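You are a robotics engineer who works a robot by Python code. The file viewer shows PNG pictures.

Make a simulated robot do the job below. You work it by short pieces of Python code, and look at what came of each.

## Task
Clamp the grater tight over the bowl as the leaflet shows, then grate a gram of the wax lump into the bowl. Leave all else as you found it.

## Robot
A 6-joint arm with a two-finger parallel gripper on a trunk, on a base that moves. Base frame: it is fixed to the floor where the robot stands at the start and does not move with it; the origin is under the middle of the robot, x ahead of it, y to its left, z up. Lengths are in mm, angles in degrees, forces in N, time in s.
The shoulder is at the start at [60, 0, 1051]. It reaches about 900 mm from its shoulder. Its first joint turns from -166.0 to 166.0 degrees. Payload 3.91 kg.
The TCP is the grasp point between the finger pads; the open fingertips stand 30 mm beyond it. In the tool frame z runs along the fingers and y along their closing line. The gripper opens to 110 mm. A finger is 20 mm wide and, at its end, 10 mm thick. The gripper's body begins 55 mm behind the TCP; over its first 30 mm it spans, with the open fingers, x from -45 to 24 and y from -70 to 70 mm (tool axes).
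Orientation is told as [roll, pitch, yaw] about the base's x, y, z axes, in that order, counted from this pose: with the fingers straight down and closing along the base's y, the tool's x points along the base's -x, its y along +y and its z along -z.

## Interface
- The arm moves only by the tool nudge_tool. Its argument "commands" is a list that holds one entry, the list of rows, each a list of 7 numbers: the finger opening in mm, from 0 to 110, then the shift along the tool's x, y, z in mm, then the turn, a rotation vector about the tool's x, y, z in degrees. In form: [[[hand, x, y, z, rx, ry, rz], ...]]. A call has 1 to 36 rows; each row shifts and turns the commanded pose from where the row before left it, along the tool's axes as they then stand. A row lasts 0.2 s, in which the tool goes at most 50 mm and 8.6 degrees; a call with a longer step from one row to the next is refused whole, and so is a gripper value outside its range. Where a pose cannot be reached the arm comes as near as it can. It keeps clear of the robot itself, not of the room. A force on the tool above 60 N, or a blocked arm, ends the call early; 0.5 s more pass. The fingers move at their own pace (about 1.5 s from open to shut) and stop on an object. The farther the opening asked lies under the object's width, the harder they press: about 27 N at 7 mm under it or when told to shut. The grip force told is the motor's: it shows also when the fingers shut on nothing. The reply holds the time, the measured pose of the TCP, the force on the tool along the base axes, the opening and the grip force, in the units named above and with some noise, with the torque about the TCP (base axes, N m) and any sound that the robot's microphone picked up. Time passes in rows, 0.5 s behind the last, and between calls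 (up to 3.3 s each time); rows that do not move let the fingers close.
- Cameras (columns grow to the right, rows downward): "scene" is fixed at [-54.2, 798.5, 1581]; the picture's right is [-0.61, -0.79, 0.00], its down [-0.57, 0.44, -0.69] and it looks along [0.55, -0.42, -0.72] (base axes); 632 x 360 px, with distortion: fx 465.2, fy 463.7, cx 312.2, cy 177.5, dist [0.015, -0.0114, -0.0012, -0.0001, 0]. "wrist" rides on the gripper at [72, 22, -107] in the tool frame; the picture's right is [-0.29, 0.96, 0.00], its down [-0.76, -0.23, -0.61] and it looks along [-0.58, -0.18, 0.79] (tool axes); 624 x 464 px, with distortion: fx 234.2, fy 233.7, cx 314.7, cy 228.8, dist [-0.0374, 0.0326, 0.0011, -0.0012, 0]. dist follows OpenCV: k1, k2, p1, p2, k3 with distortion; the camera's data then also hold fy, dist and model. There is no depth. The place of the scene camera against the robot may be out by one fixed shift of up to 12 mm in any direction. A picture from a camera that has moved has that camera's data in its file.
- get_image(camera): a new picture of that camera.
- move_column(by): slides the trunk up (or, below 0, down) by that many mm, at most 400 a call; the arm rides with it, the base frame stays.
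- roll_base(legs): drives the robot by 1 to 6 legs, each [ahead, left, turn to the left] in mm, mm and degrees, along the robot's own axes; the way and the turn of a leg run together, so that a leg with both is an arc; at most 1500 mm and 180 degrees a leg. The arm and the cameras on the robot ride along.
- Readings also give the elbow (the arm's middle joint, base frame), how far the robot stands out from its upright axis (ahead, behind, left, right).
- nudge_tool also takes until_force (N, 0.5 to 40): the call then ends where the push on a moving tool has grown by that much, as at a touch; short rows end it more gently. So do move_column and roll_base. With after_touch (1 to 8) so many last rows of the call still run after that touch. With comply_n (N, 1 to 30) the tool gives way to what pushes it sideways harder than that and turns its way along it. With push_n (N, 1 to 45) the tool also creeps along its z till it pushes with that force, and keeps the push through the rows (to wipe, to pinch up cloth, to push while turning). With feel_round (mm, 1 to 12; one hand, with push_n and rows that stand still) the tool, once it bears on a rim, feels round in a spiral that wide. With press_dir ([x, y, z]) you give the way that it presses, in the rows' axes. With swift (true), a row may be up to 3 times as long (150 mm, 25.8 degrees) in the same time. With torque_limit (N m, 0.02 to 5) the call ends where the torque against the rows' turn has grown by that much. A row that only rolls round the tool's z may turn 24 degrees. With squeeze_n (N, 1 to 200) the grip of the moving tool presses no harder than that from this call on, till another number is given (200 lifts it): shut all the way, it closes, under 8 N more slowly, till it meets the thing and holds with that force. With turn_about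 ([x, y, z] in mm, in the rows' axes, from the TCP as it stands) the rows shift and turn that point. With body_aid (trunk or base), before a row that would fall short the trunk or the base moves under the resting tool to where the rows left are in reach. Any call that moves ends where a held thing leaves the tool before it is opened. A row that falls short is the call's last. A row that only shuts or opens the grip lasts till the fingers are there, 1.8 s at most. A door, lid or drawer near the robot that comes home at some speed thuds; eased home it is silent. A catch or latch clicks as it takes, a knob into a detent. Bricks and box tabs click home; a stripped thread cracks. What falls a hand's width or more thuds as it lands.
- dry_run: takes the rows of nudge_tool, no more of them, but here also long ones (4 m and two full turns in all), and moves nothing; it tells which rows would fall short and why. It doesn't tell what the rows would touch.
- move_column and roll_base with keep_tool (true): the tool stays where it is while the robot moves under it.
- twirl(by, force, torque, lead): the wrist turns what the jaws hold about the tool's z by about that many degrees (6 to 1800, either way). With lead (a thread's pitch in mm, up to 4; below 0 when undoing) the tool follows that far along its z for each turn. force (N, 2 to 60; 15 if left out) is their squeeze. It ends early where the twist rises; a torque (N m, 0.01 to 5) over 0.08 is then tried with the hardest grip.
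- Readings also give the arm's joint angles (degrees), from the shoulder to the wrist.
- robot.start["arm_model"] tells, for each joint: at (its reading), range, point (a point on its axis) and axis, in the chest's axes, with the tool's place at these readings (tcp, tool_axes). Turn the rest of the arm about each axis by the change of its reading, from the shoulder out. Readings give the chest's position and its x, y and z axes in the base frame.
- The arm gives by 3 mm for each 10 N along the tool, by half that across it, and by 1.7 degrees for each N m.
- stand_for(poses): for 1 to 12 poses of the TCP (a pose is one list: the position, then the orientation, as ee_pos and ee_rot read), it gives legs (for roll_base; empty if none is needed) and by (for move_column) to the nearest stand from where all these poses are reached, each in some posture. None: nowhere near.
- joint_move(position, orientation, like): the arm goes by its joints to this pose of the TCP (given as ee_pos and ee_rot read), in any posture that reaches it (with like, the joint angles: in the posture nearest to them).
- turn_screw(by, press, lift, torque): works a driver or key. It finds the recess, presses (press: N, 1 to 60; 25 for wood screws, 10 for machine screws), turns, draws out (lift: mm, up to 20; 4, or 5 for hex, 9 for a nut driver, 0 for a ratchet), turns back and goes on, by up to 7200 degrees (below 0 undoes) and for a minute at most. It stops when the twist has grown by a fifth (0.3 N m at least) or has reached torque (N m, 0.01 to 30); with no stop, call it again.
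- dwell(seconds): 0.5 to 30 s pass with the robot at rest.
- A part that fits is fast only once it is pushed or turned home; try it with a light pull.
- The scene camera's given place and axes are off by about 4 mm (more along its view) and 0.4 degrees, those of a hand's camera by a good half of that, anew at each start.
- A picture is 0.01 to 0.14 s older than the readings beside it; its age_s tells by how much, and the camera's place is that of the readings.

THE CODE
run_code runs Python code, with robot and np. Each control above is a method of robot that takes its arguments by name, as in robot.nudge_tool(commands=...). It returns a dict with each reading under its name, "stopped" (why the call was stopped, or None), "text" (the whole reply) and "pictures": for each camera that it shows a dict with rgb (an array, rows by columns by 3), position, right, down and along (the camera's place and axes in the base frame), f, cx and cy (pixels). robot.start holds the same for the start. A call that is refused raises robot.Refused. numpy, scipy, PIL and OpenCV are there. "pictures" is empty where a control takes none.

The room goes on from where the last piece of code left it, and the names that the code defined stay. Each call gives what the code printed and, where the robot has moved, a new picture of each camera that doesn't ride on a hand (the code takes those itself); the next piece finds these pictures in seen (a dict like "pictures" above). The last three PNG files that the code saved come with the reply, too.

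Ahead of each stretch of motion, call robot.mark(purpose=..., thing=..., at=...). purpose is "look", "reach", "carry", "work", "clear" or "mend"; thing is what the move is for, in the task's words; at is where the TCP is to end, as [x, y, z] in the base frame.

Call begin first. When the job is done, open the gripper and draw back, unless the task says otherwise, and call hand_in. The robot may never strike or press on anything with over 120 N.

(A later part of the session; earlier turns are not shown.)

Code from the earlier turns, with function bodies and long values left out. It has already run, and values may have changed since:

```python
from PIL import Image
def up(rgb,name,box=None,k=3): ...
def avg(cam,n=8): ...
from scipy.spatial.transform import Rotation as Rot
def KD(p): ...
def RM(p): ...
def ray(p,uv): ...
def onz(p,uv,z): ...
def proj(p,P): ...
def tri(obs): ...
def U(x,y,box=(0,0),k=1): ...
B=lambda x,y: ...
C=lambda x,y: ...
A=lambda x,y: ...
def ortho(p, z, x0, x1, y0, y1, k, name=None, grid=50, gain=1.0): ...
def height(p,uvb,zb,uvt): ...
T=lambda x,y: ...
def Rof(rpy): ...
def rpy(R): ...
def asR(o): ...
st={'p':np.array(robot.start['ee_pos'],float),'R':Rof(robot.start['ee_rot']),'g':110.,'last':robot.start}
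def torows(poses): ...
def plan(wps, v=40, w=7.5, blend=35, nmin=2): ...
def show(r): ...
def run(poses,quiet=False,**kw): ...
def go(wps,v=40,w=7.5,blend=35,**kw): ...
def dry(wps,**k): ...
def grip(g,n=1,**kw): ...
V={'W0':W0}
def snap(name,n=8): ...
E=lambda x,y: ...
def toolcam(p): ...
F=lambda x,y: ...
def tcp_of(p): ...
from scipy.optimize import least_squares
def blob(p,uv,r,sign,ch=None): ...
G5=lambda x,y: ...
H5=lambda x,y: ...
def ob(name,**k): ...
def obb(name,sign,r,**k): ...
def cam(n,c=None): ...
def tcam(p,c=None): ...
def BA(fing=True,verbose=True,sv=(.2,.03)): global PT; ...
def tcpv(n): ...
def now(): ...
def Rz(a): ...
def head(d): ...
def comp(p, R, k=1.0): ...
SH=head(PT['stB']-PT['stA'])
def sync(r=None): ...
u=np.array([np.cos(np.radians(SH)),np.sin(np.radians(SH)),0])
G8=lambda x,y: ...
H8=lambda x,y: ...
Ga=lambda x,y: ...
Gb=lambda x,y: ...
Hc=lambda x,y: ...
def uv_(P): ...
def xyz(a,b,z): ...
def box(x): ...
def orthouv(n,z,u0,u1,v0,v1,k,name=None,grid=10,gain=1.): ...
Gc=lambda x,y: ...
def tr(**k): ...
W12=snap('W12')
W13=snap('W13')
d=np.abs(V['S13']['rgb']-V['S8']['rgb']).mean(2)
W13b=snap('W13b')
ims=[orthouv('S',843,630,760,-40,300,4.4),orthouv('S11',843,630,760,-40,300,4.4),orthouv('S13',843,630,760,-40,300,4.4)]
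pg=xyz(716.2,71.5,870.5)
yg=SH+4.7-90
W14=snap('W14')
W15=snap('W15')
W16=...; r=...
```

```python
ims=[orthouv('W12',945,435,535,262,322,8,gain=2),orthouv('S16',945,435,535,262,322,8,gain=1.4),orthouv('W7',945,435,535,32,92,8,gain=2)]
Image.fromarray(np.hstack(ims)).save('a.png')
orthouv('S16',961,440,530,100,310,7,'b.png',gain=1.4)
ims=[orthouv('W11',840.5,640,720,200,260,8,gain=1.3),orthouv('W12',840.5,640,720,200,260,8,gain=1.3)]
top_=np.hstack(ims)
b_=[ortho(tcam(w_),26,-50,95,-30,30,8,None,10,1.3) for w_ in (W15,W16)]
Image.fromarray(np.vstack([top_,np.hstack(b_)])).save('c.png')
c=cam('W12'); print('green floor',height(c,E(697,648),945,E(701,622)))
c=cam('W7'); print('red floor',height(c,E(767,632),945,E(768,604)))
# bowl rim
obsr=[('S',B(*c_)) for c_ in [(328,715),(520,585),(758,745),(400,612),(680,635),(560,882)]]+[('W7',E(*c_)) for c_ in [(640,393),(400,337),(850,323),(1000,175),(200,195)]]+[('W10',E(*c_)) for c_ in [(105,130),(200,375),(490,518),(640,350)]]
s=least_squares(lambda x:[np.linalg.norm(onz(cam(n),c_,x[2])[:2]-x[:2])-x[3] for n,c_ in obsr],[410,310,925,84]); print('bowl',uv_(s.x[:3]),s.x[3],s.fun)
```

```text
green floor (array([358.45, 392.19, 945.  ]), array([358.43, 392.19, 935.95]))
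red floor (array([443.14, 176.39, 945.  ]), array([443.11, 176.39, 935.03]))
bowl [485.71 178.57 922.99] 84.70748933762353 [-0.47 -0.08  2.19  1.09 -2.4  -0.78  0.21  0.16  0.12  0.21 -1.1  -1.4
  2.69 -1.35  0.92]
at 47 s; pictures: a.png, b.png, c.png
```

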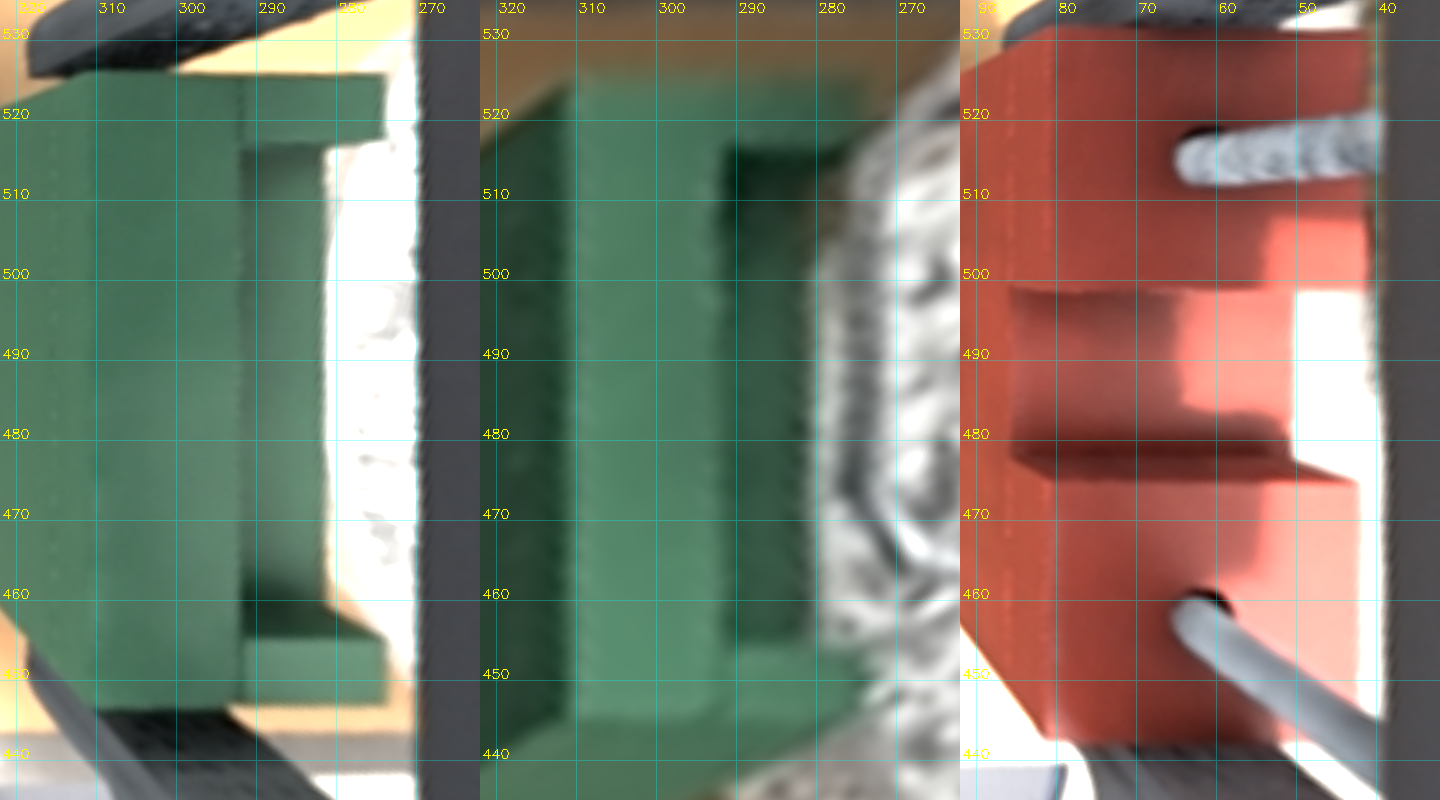

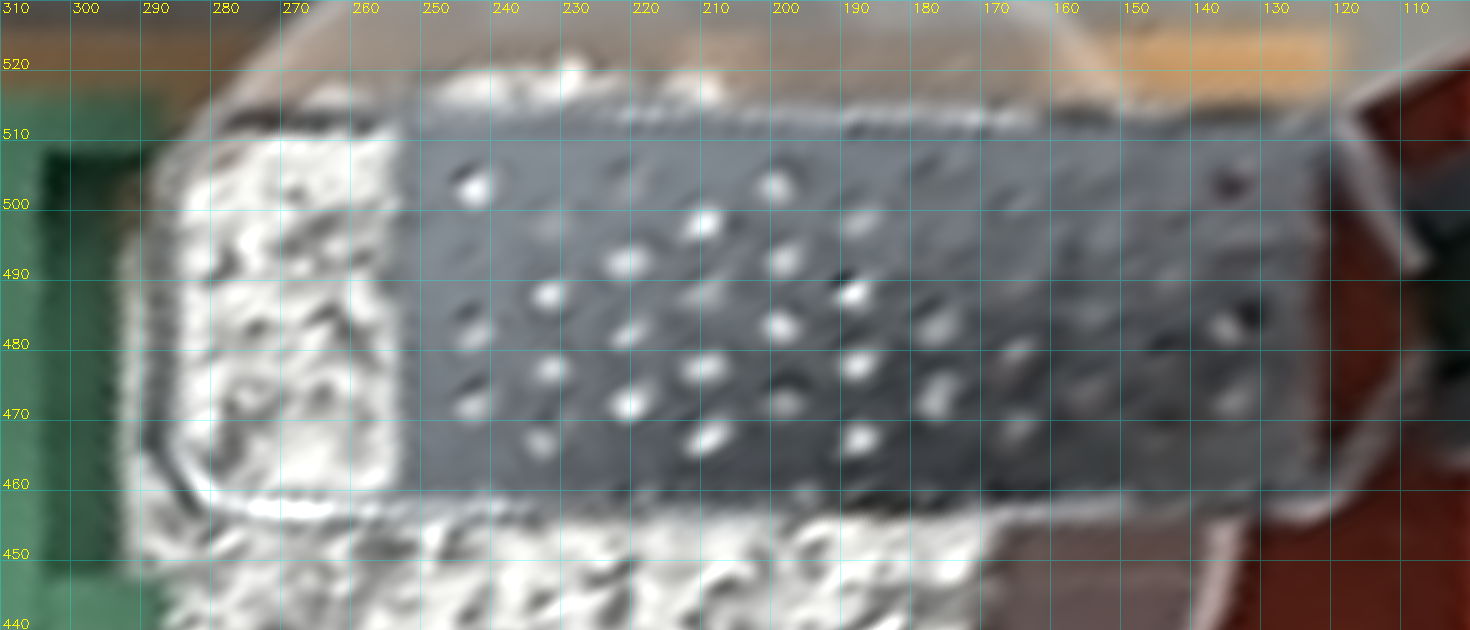

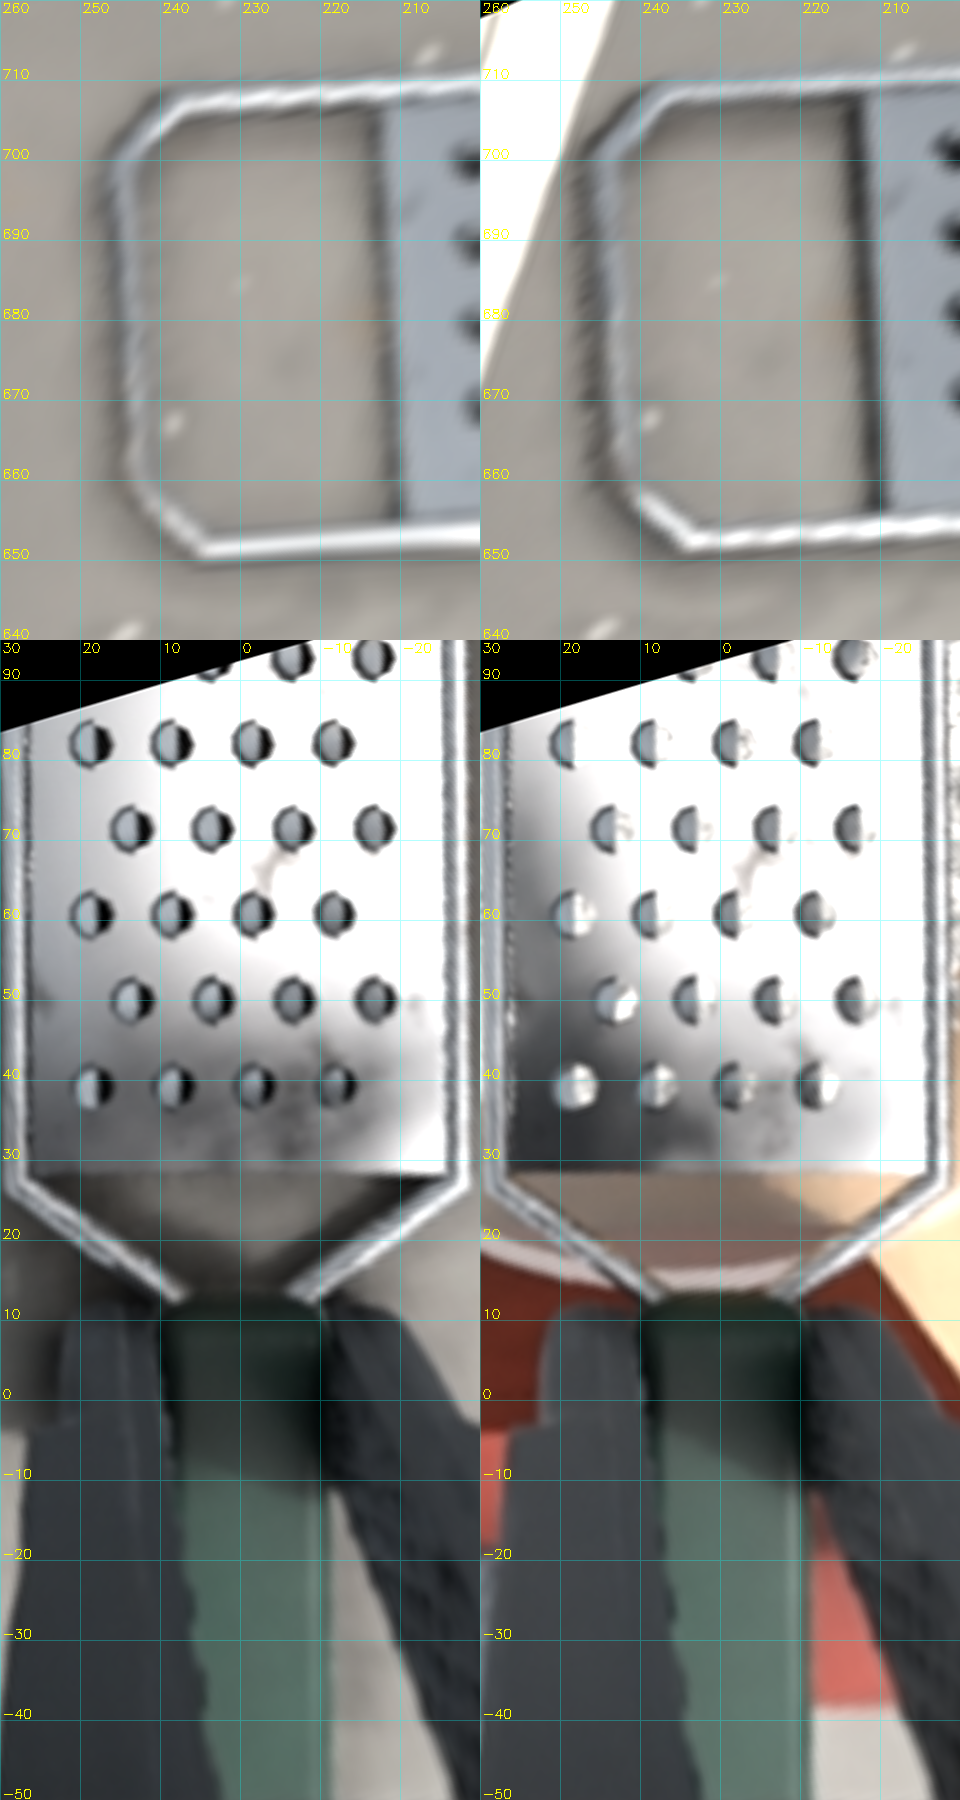

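```python
Rg=Rot.from_rotvec(u*0.35,degrees=True).as_matrix()@Rof([0,0,-73.25])
r=go([(xyz(486.2,97.3,984),Rg,None),(xyz(486.2,97.3,963),Rg,None)],v=4,blend=2,until_force=4)
print(uv_(now()[0]),rpy(now()[1]))
W17=snap('W17'); V['S17']=avg('scene',12)
up(W17['rgb']*1.3,'a.png',(170,0,450,280),4); up(V['S17']['rgb']*1.5,'c.png',(295,100,425,240),9)
orthouv('S17',939,440,530,100,310,7,'b.png',gain=1.4)
```

```text
clock: 49.0
ee_pos: [436.1, 231.8, 976.7]
ee_rot: [0.0, 0.0, -73.2]
contact_force: [0.1, 0.5, 0.1]
moment: [-0.02, -0.01, -0.03]
opening: 21.1
grasp_force: 25.1
joint angles: [-31.5, 31.7, 0.0, 88.4, 0.1, 59.9, 104.7]
elbow: [201.3, 84.1, 1377.7]
joints allow a turn about the tool's z of: [60.0, -270.0]
trunk travel left (down, up): [-491.0, 99.0]
robot x, y, heading: [-0.4, 4.2, -0.0]
stands out: [497.0, 296.0, 334.0, 296.0]
chest position: [0.4, 2.1, 1051.4]
chest axes: [[1.0, 0.0, -0.0006], [0.0, 1.0, -0.001], [0.0006, 0.001, 1.0]]
stopped in row 7: the force on the tool changed by as much as was asked; the commanded pose now lies on the row's line, as far along as the tool got
cmd [438.19 232.06 963.  ] [  0.     0.35 -73.25]
[485.57  98.87 976.04] [  0.15   0.   -73.32]
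at 49 s; pictures: scene, a.png, c.png, b.png
```

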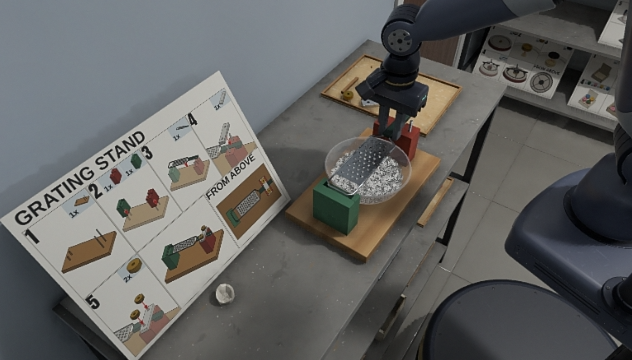

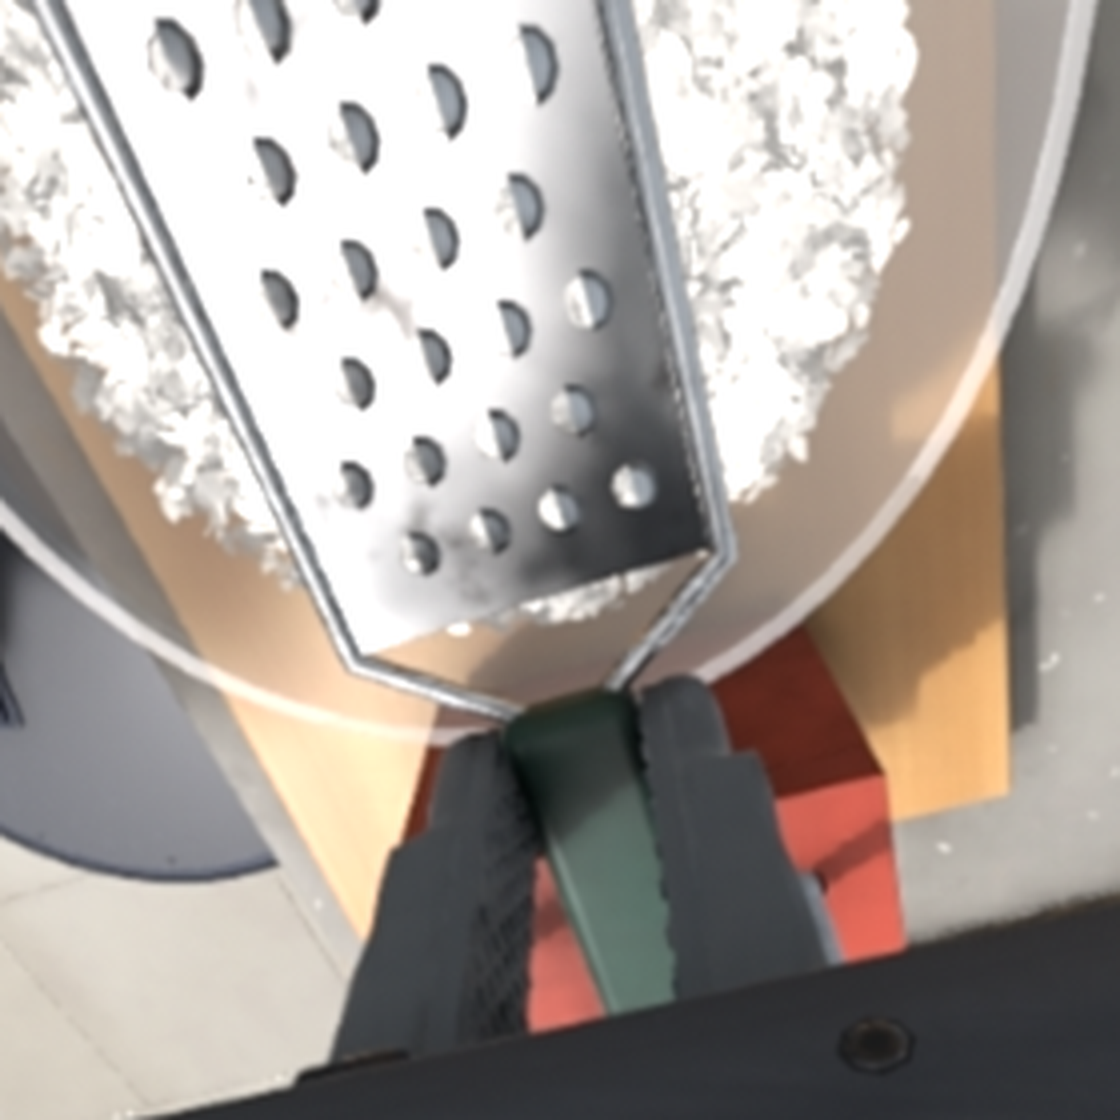

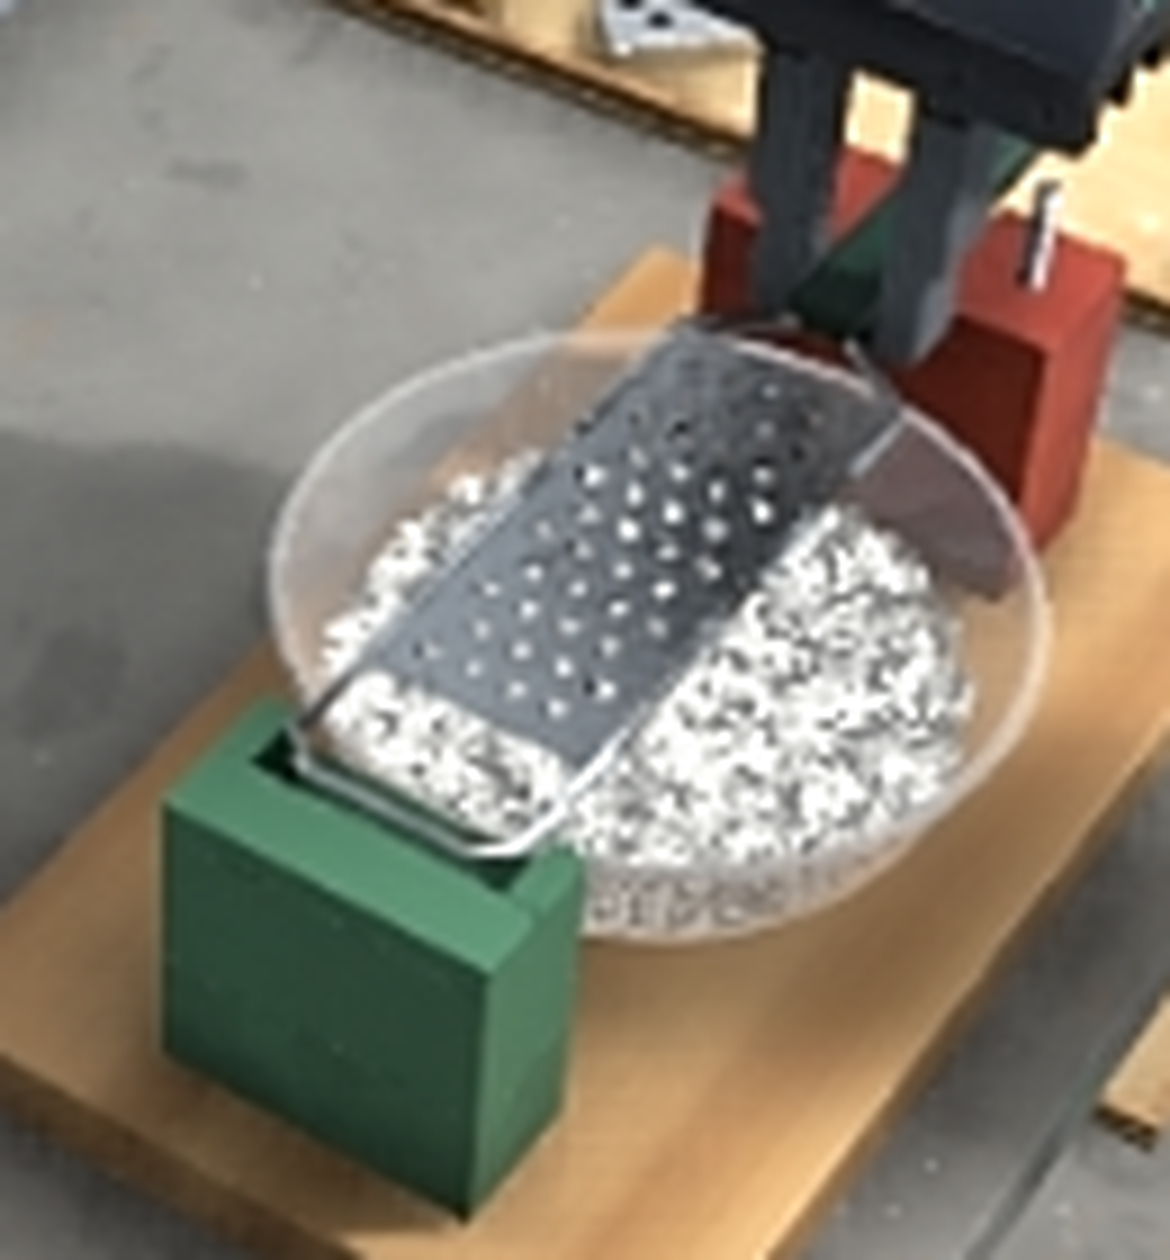

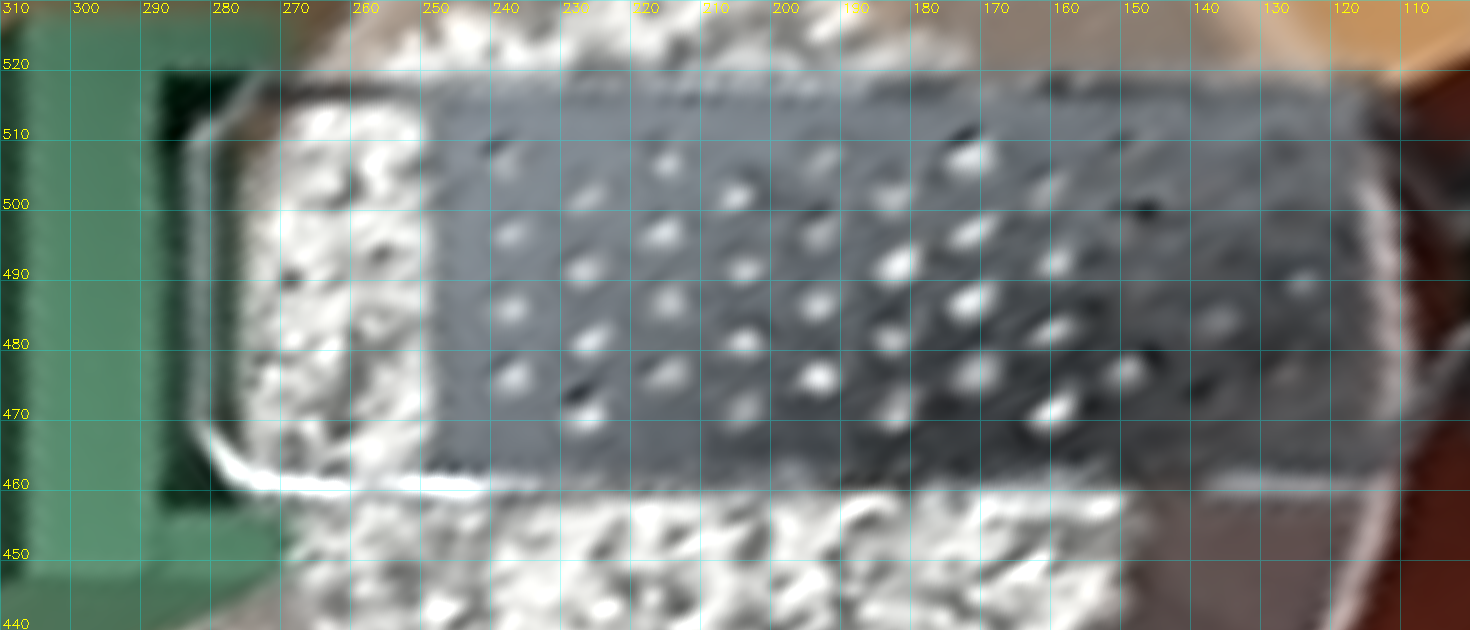

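```python
st['R']=Rg; st['p']=xyz(486.2,97.3,now()[0][2])
r=go([(xyz(487.5,96.4,976.5),Rg,None)],quiet=True); print(uv_(now()[0]),rpy(now()[1]))
r=go([(xyz(487.4,96.4,963),Rg,None)],v=3,until_force=4)
print(uv_(now()[0]),rpy(now()[1]))
W17=snap('W17'); V['S17']=avg('scene',12)
up(W17['rgb']*1.3,'a.png',(170,0,450,280),4); up(V['S17']['rgb']*1.5,'c.png',(295,100,425,240),9)
orthouv('S17',939,440,530,100,310,7,'b.png',gain=1.4)
```

```text
[485.57  97.15 975.98] [  0.07  -0.01 -73.23]
clock: 51.7
ee_pos: [438.2, 232.2, 965.5]
ee_rot: [-0.1, 0.4, -73.1]
contact_force: [0.1, 0.0, -0.4]
moment: [0.03, 0.0, 0.0]
opening: 21.1
grasp_force: 24.8
joint angles: [-31.2, 32.8, 0.0, 88.7, 0.5, 58.4, 104.0]
elbow: [207.9, 88.1, 1373.2]
joints allow a turn about the tool's z of: [60.0, -270.0]
trunk travel left (down, up): [-491.0, 99.0]
robot x, y, heading: [-0.4, 4.2, -0.0]
stands out: [500.0, 296.0, 332.0, 296.0]
chest position: [0.5, 2.1, 1051.4]
chest axes: [[1.0, 0.0, -0.0006], [0.0, 1.0, -0.001], [0.0006, 0.001, 1.0]]
stopped in row 8: the force on the tool changed by as much as was asked; the commanded pose now lies on the row's line, as far along as the tool got
cmd [439.59 231.54 963.  ] [  0.     0.35 -73.25]
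[487.79  96.49 965.62] [  0.14   0.43 -73.21]
at 52 s; pictures: scene, a.png, c.png, b.png
```

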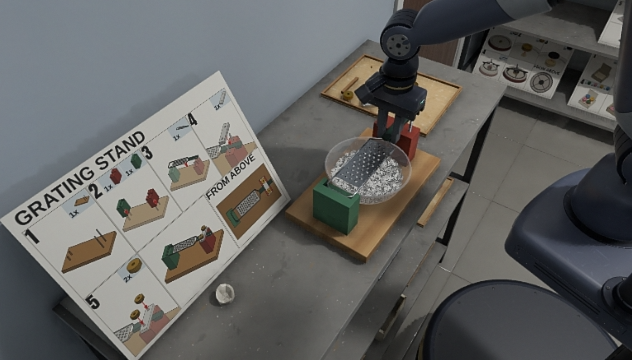

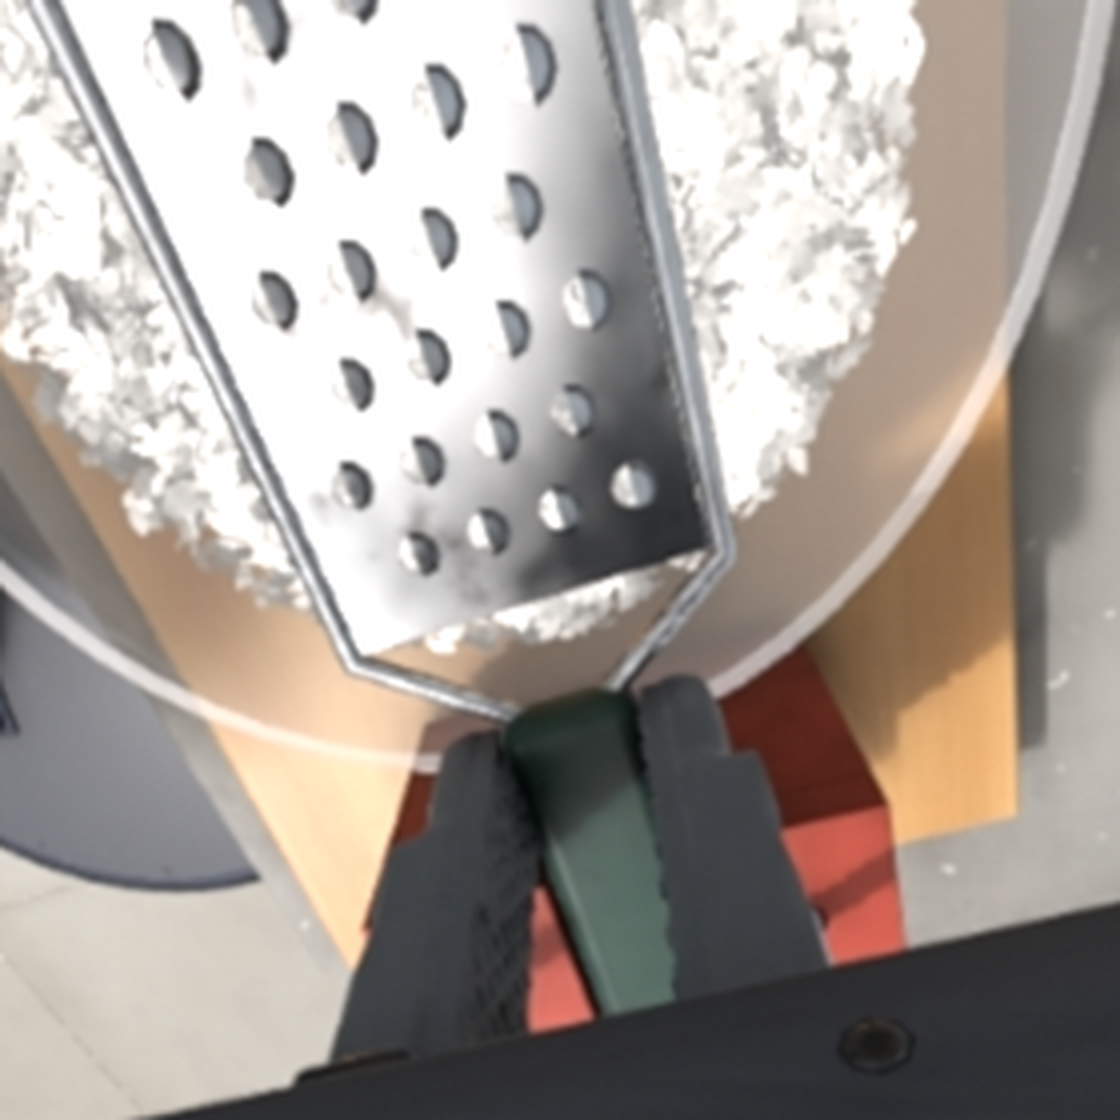

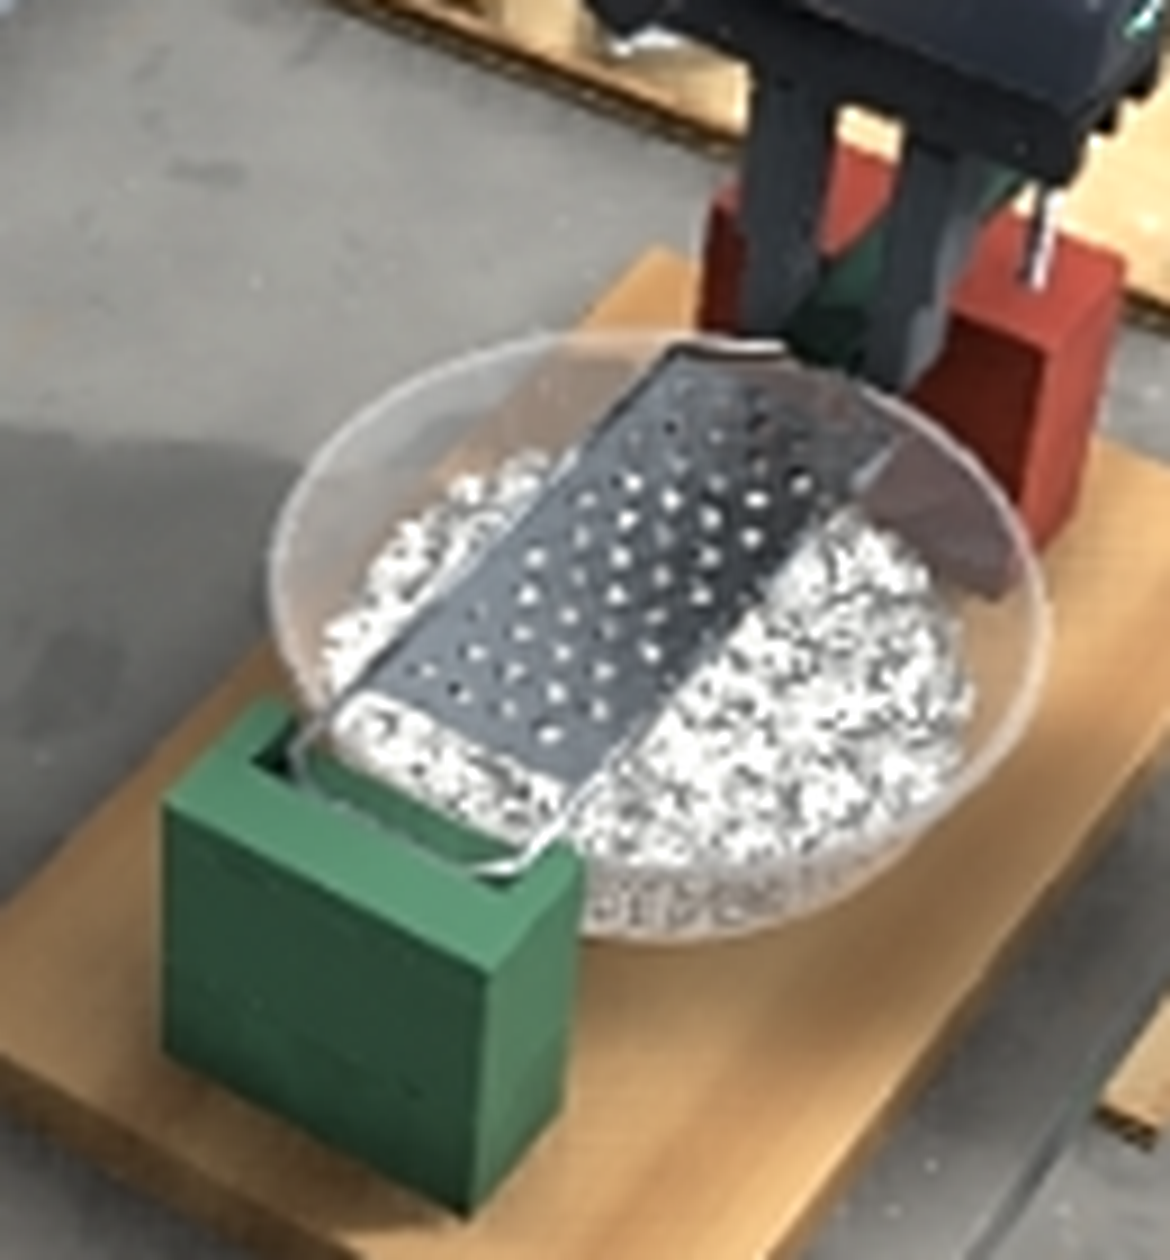

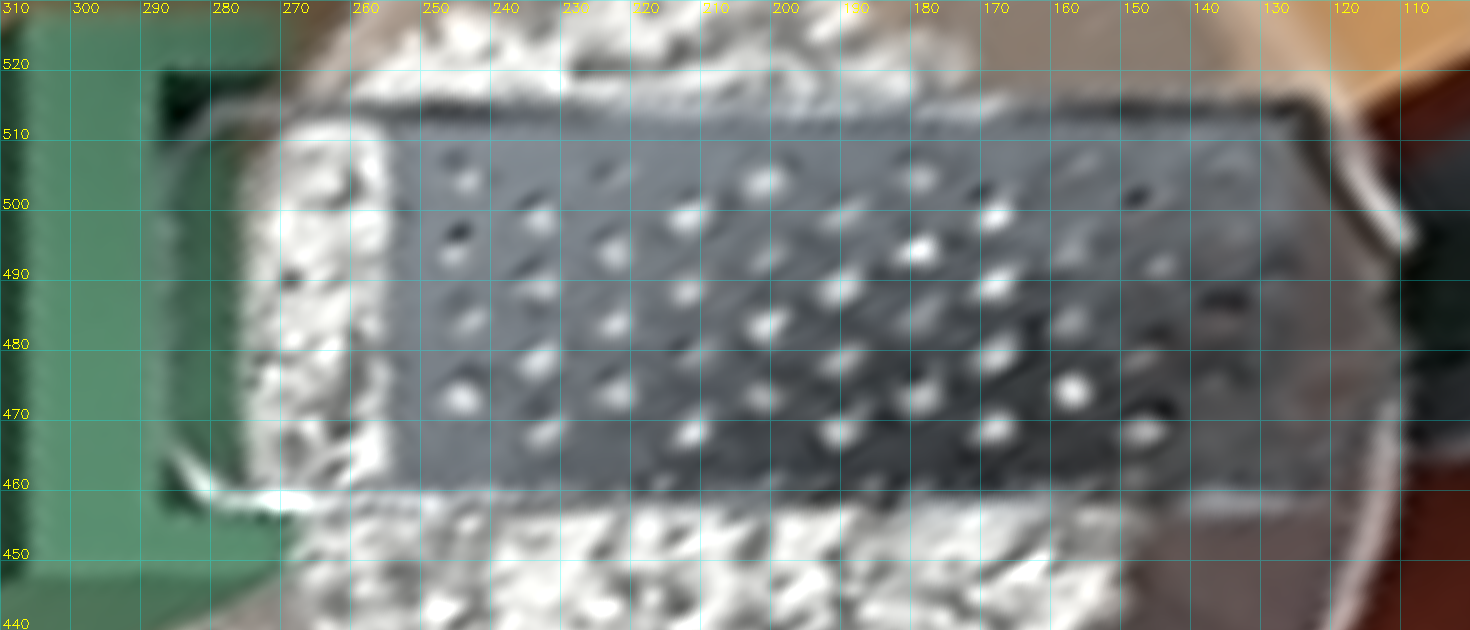

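```python
st['R']=Rg; st['p']=xyz(487.4,96.4,now()[0][2]); p=st['p'].copy()
robot.mark(purpose='clear',thing='grater',at=list(p))
r=grip(36,quiet=True); print(r['opening'],r['contact_force'])
W18=snap('W18')
bc=(PT['bar1']+PT['bar2'])/2; bh=head(PT['bar1']-PT['bar2']); print(bc,bh)
robot.mark(purpose='reach',thing='clamp bar',at=[bc[0],bc[1],875])
r=go([(p+[0,0,68],-55,36),((bc[0]-25,bc[1]+20,1010),30,36),((bc[0],bc[1],908),bh,36)],w=8.3,blend=35)
W19=snap('W19'); V['S19']=avg('scene',12); print(now()[0],rpy(now()[1]))
up(W19['rgb'],'a.png',None,2.5); up(V['S19']['rgb']*1.5,'c.png',(295,100,425,240),9)
ortho(cam('W19'),853.7,550,690,10,150,8,'b.png',10)
```

```text
36.1 [0.2, 0.5, -0.9]
[616.81  78.14 853.75] 60.99902245049131
clock: 56.5
ee_pos: [615.0, 77.5, 907.4]
ee_rot: [-0.2, 0.2, 60.9]
contact_force: [0.0, -0.7, -0.3]
moment: [0.02, 0.02, 0.0]
opening: 36.1
grasp_force: 0.1
joint angles: [-7.9, 53.2, 0.0, 63.8, -0.3, 62.8, -52.8]
joints allow a turn about the tool's z of: [220.0, -120.0]
cmd [616.81  78.14 908.  ] [ 0.  0. 61.]
[615.23  77.04 908.17] [-0.2   0.16 60.83]
at 56 s; pictures: scene, a.png, c.png, b.png
```

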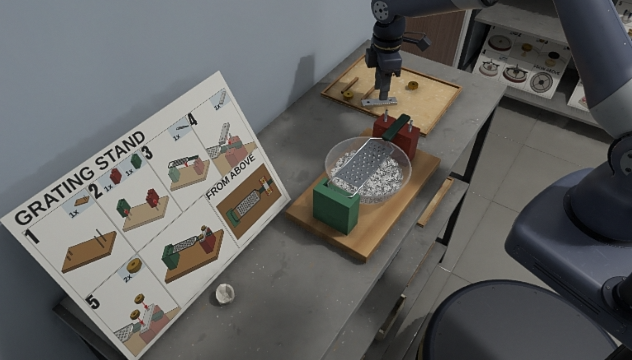

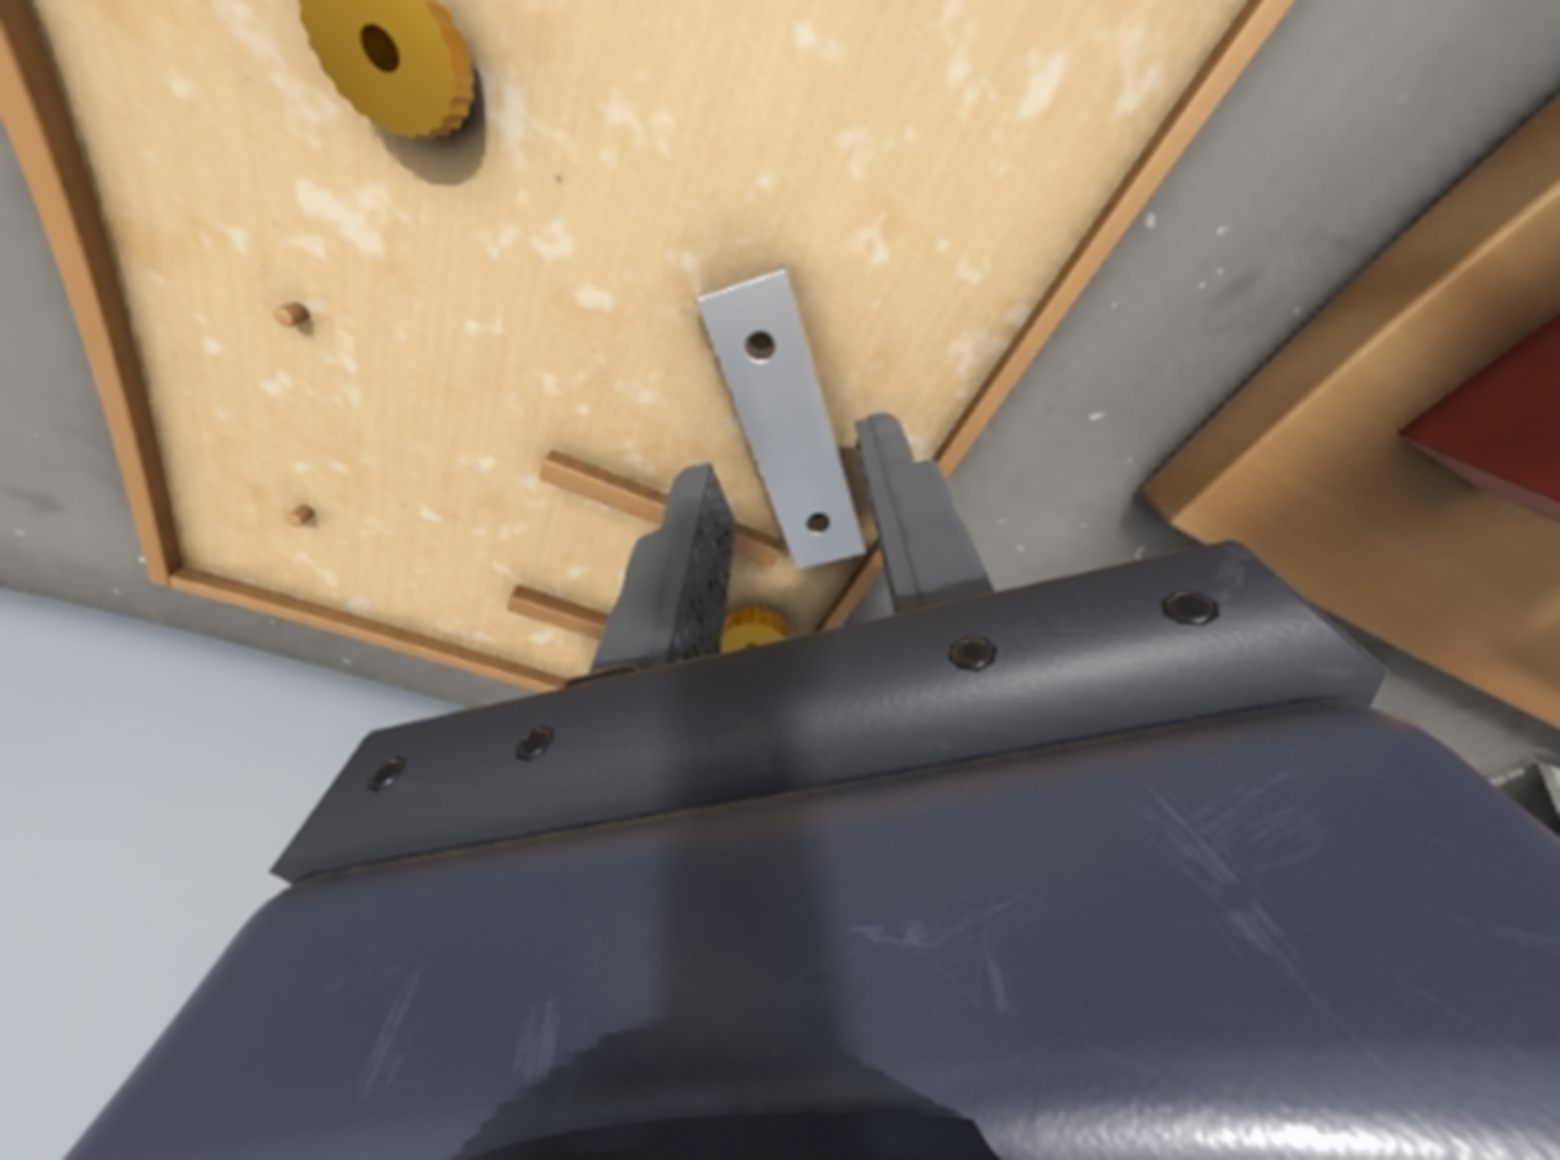

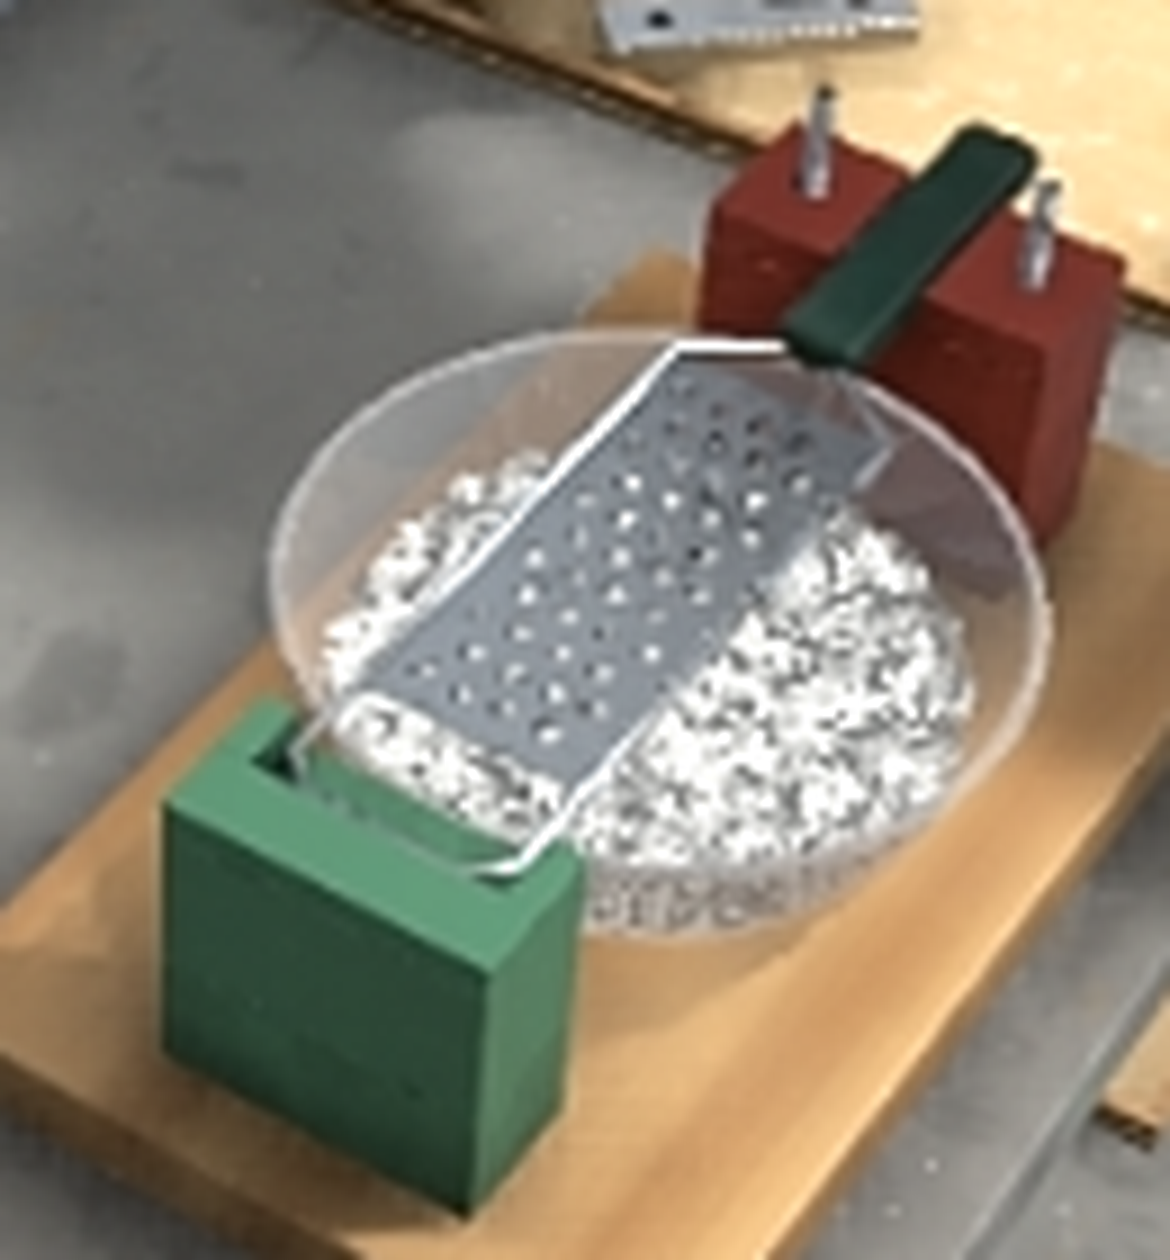

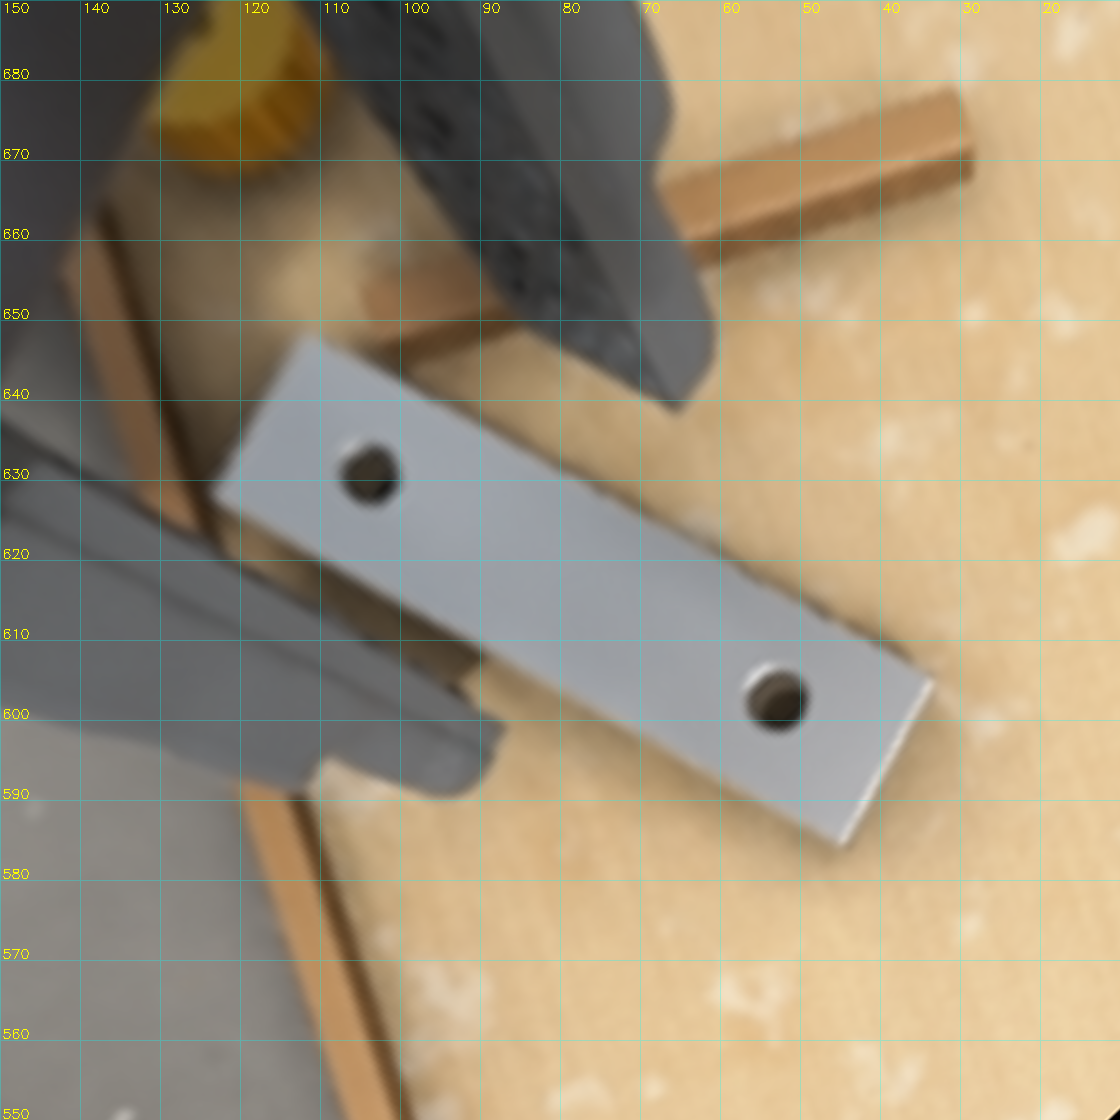

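```python
r=go([((617,78.5,875.2),bh,35)],v=14,quiet=True); print(now()[0],r['contact_force'])
r=grip(12,quiet=True); print(r['opening'],r['grasp_force'],r['contact_force'])
W20=snap('W20'); print(now()[0],rpy(now()[1]))
SC=(PT['stA']+PT['stB'])/2
if 19<r['opening']<26:
    robot.mark(purpose='carry',thing='clamp bar',at=[SC[0],SC[1],979])
    r=go([((612,82,960),56,None),((520,150,1035),28,None),(SC+[0,0,45],SH,None)],blend=35)
    W21=snap('W21'); V['S21']=avg('scene',12); print(now()[0],rpy(now()[1]))
    up(W20['rgb'],'a.png',(230,90,410,270),6); up(W21['rgb']*1.2,'b.png',(230,90,410,270),6); up(V['S21']['rgb']*1.5,'c.png',(360,70,440,160),10)
```

```text
[617.01  78.27 876.47] [0.0, -0.4, 0.0]
23.0 26.7 [0.4, 1.3, 0.4]
[616.66  77.98 876.61] [-0.05  0.17 60.94]
clock: 61.1
ee_pos: [448.1, 197.4, 1019.7]
ee_rot: [-0.2, 0.0, 16.7]
contact_force: [0.2, -0.1, -1.3]
moment: [0.0, 0.0, 0.0]
opening: 23.0
grasp_force: 27.1
joint angles: [-27.0, 27.2, 0.0, 86.7, -0.2, 66.1, 10.4]
joints allow a turn about the tool's z of: [160.0, -180.0]
cmd [ 448.31  198.12 1018.42] [ 0.    0.   16.59]
[ 447.87  198.36 1019.31] [ 0.01  0.07 16.54]
at 61 s; pictures: scene, a.png, b.png, c.png
```

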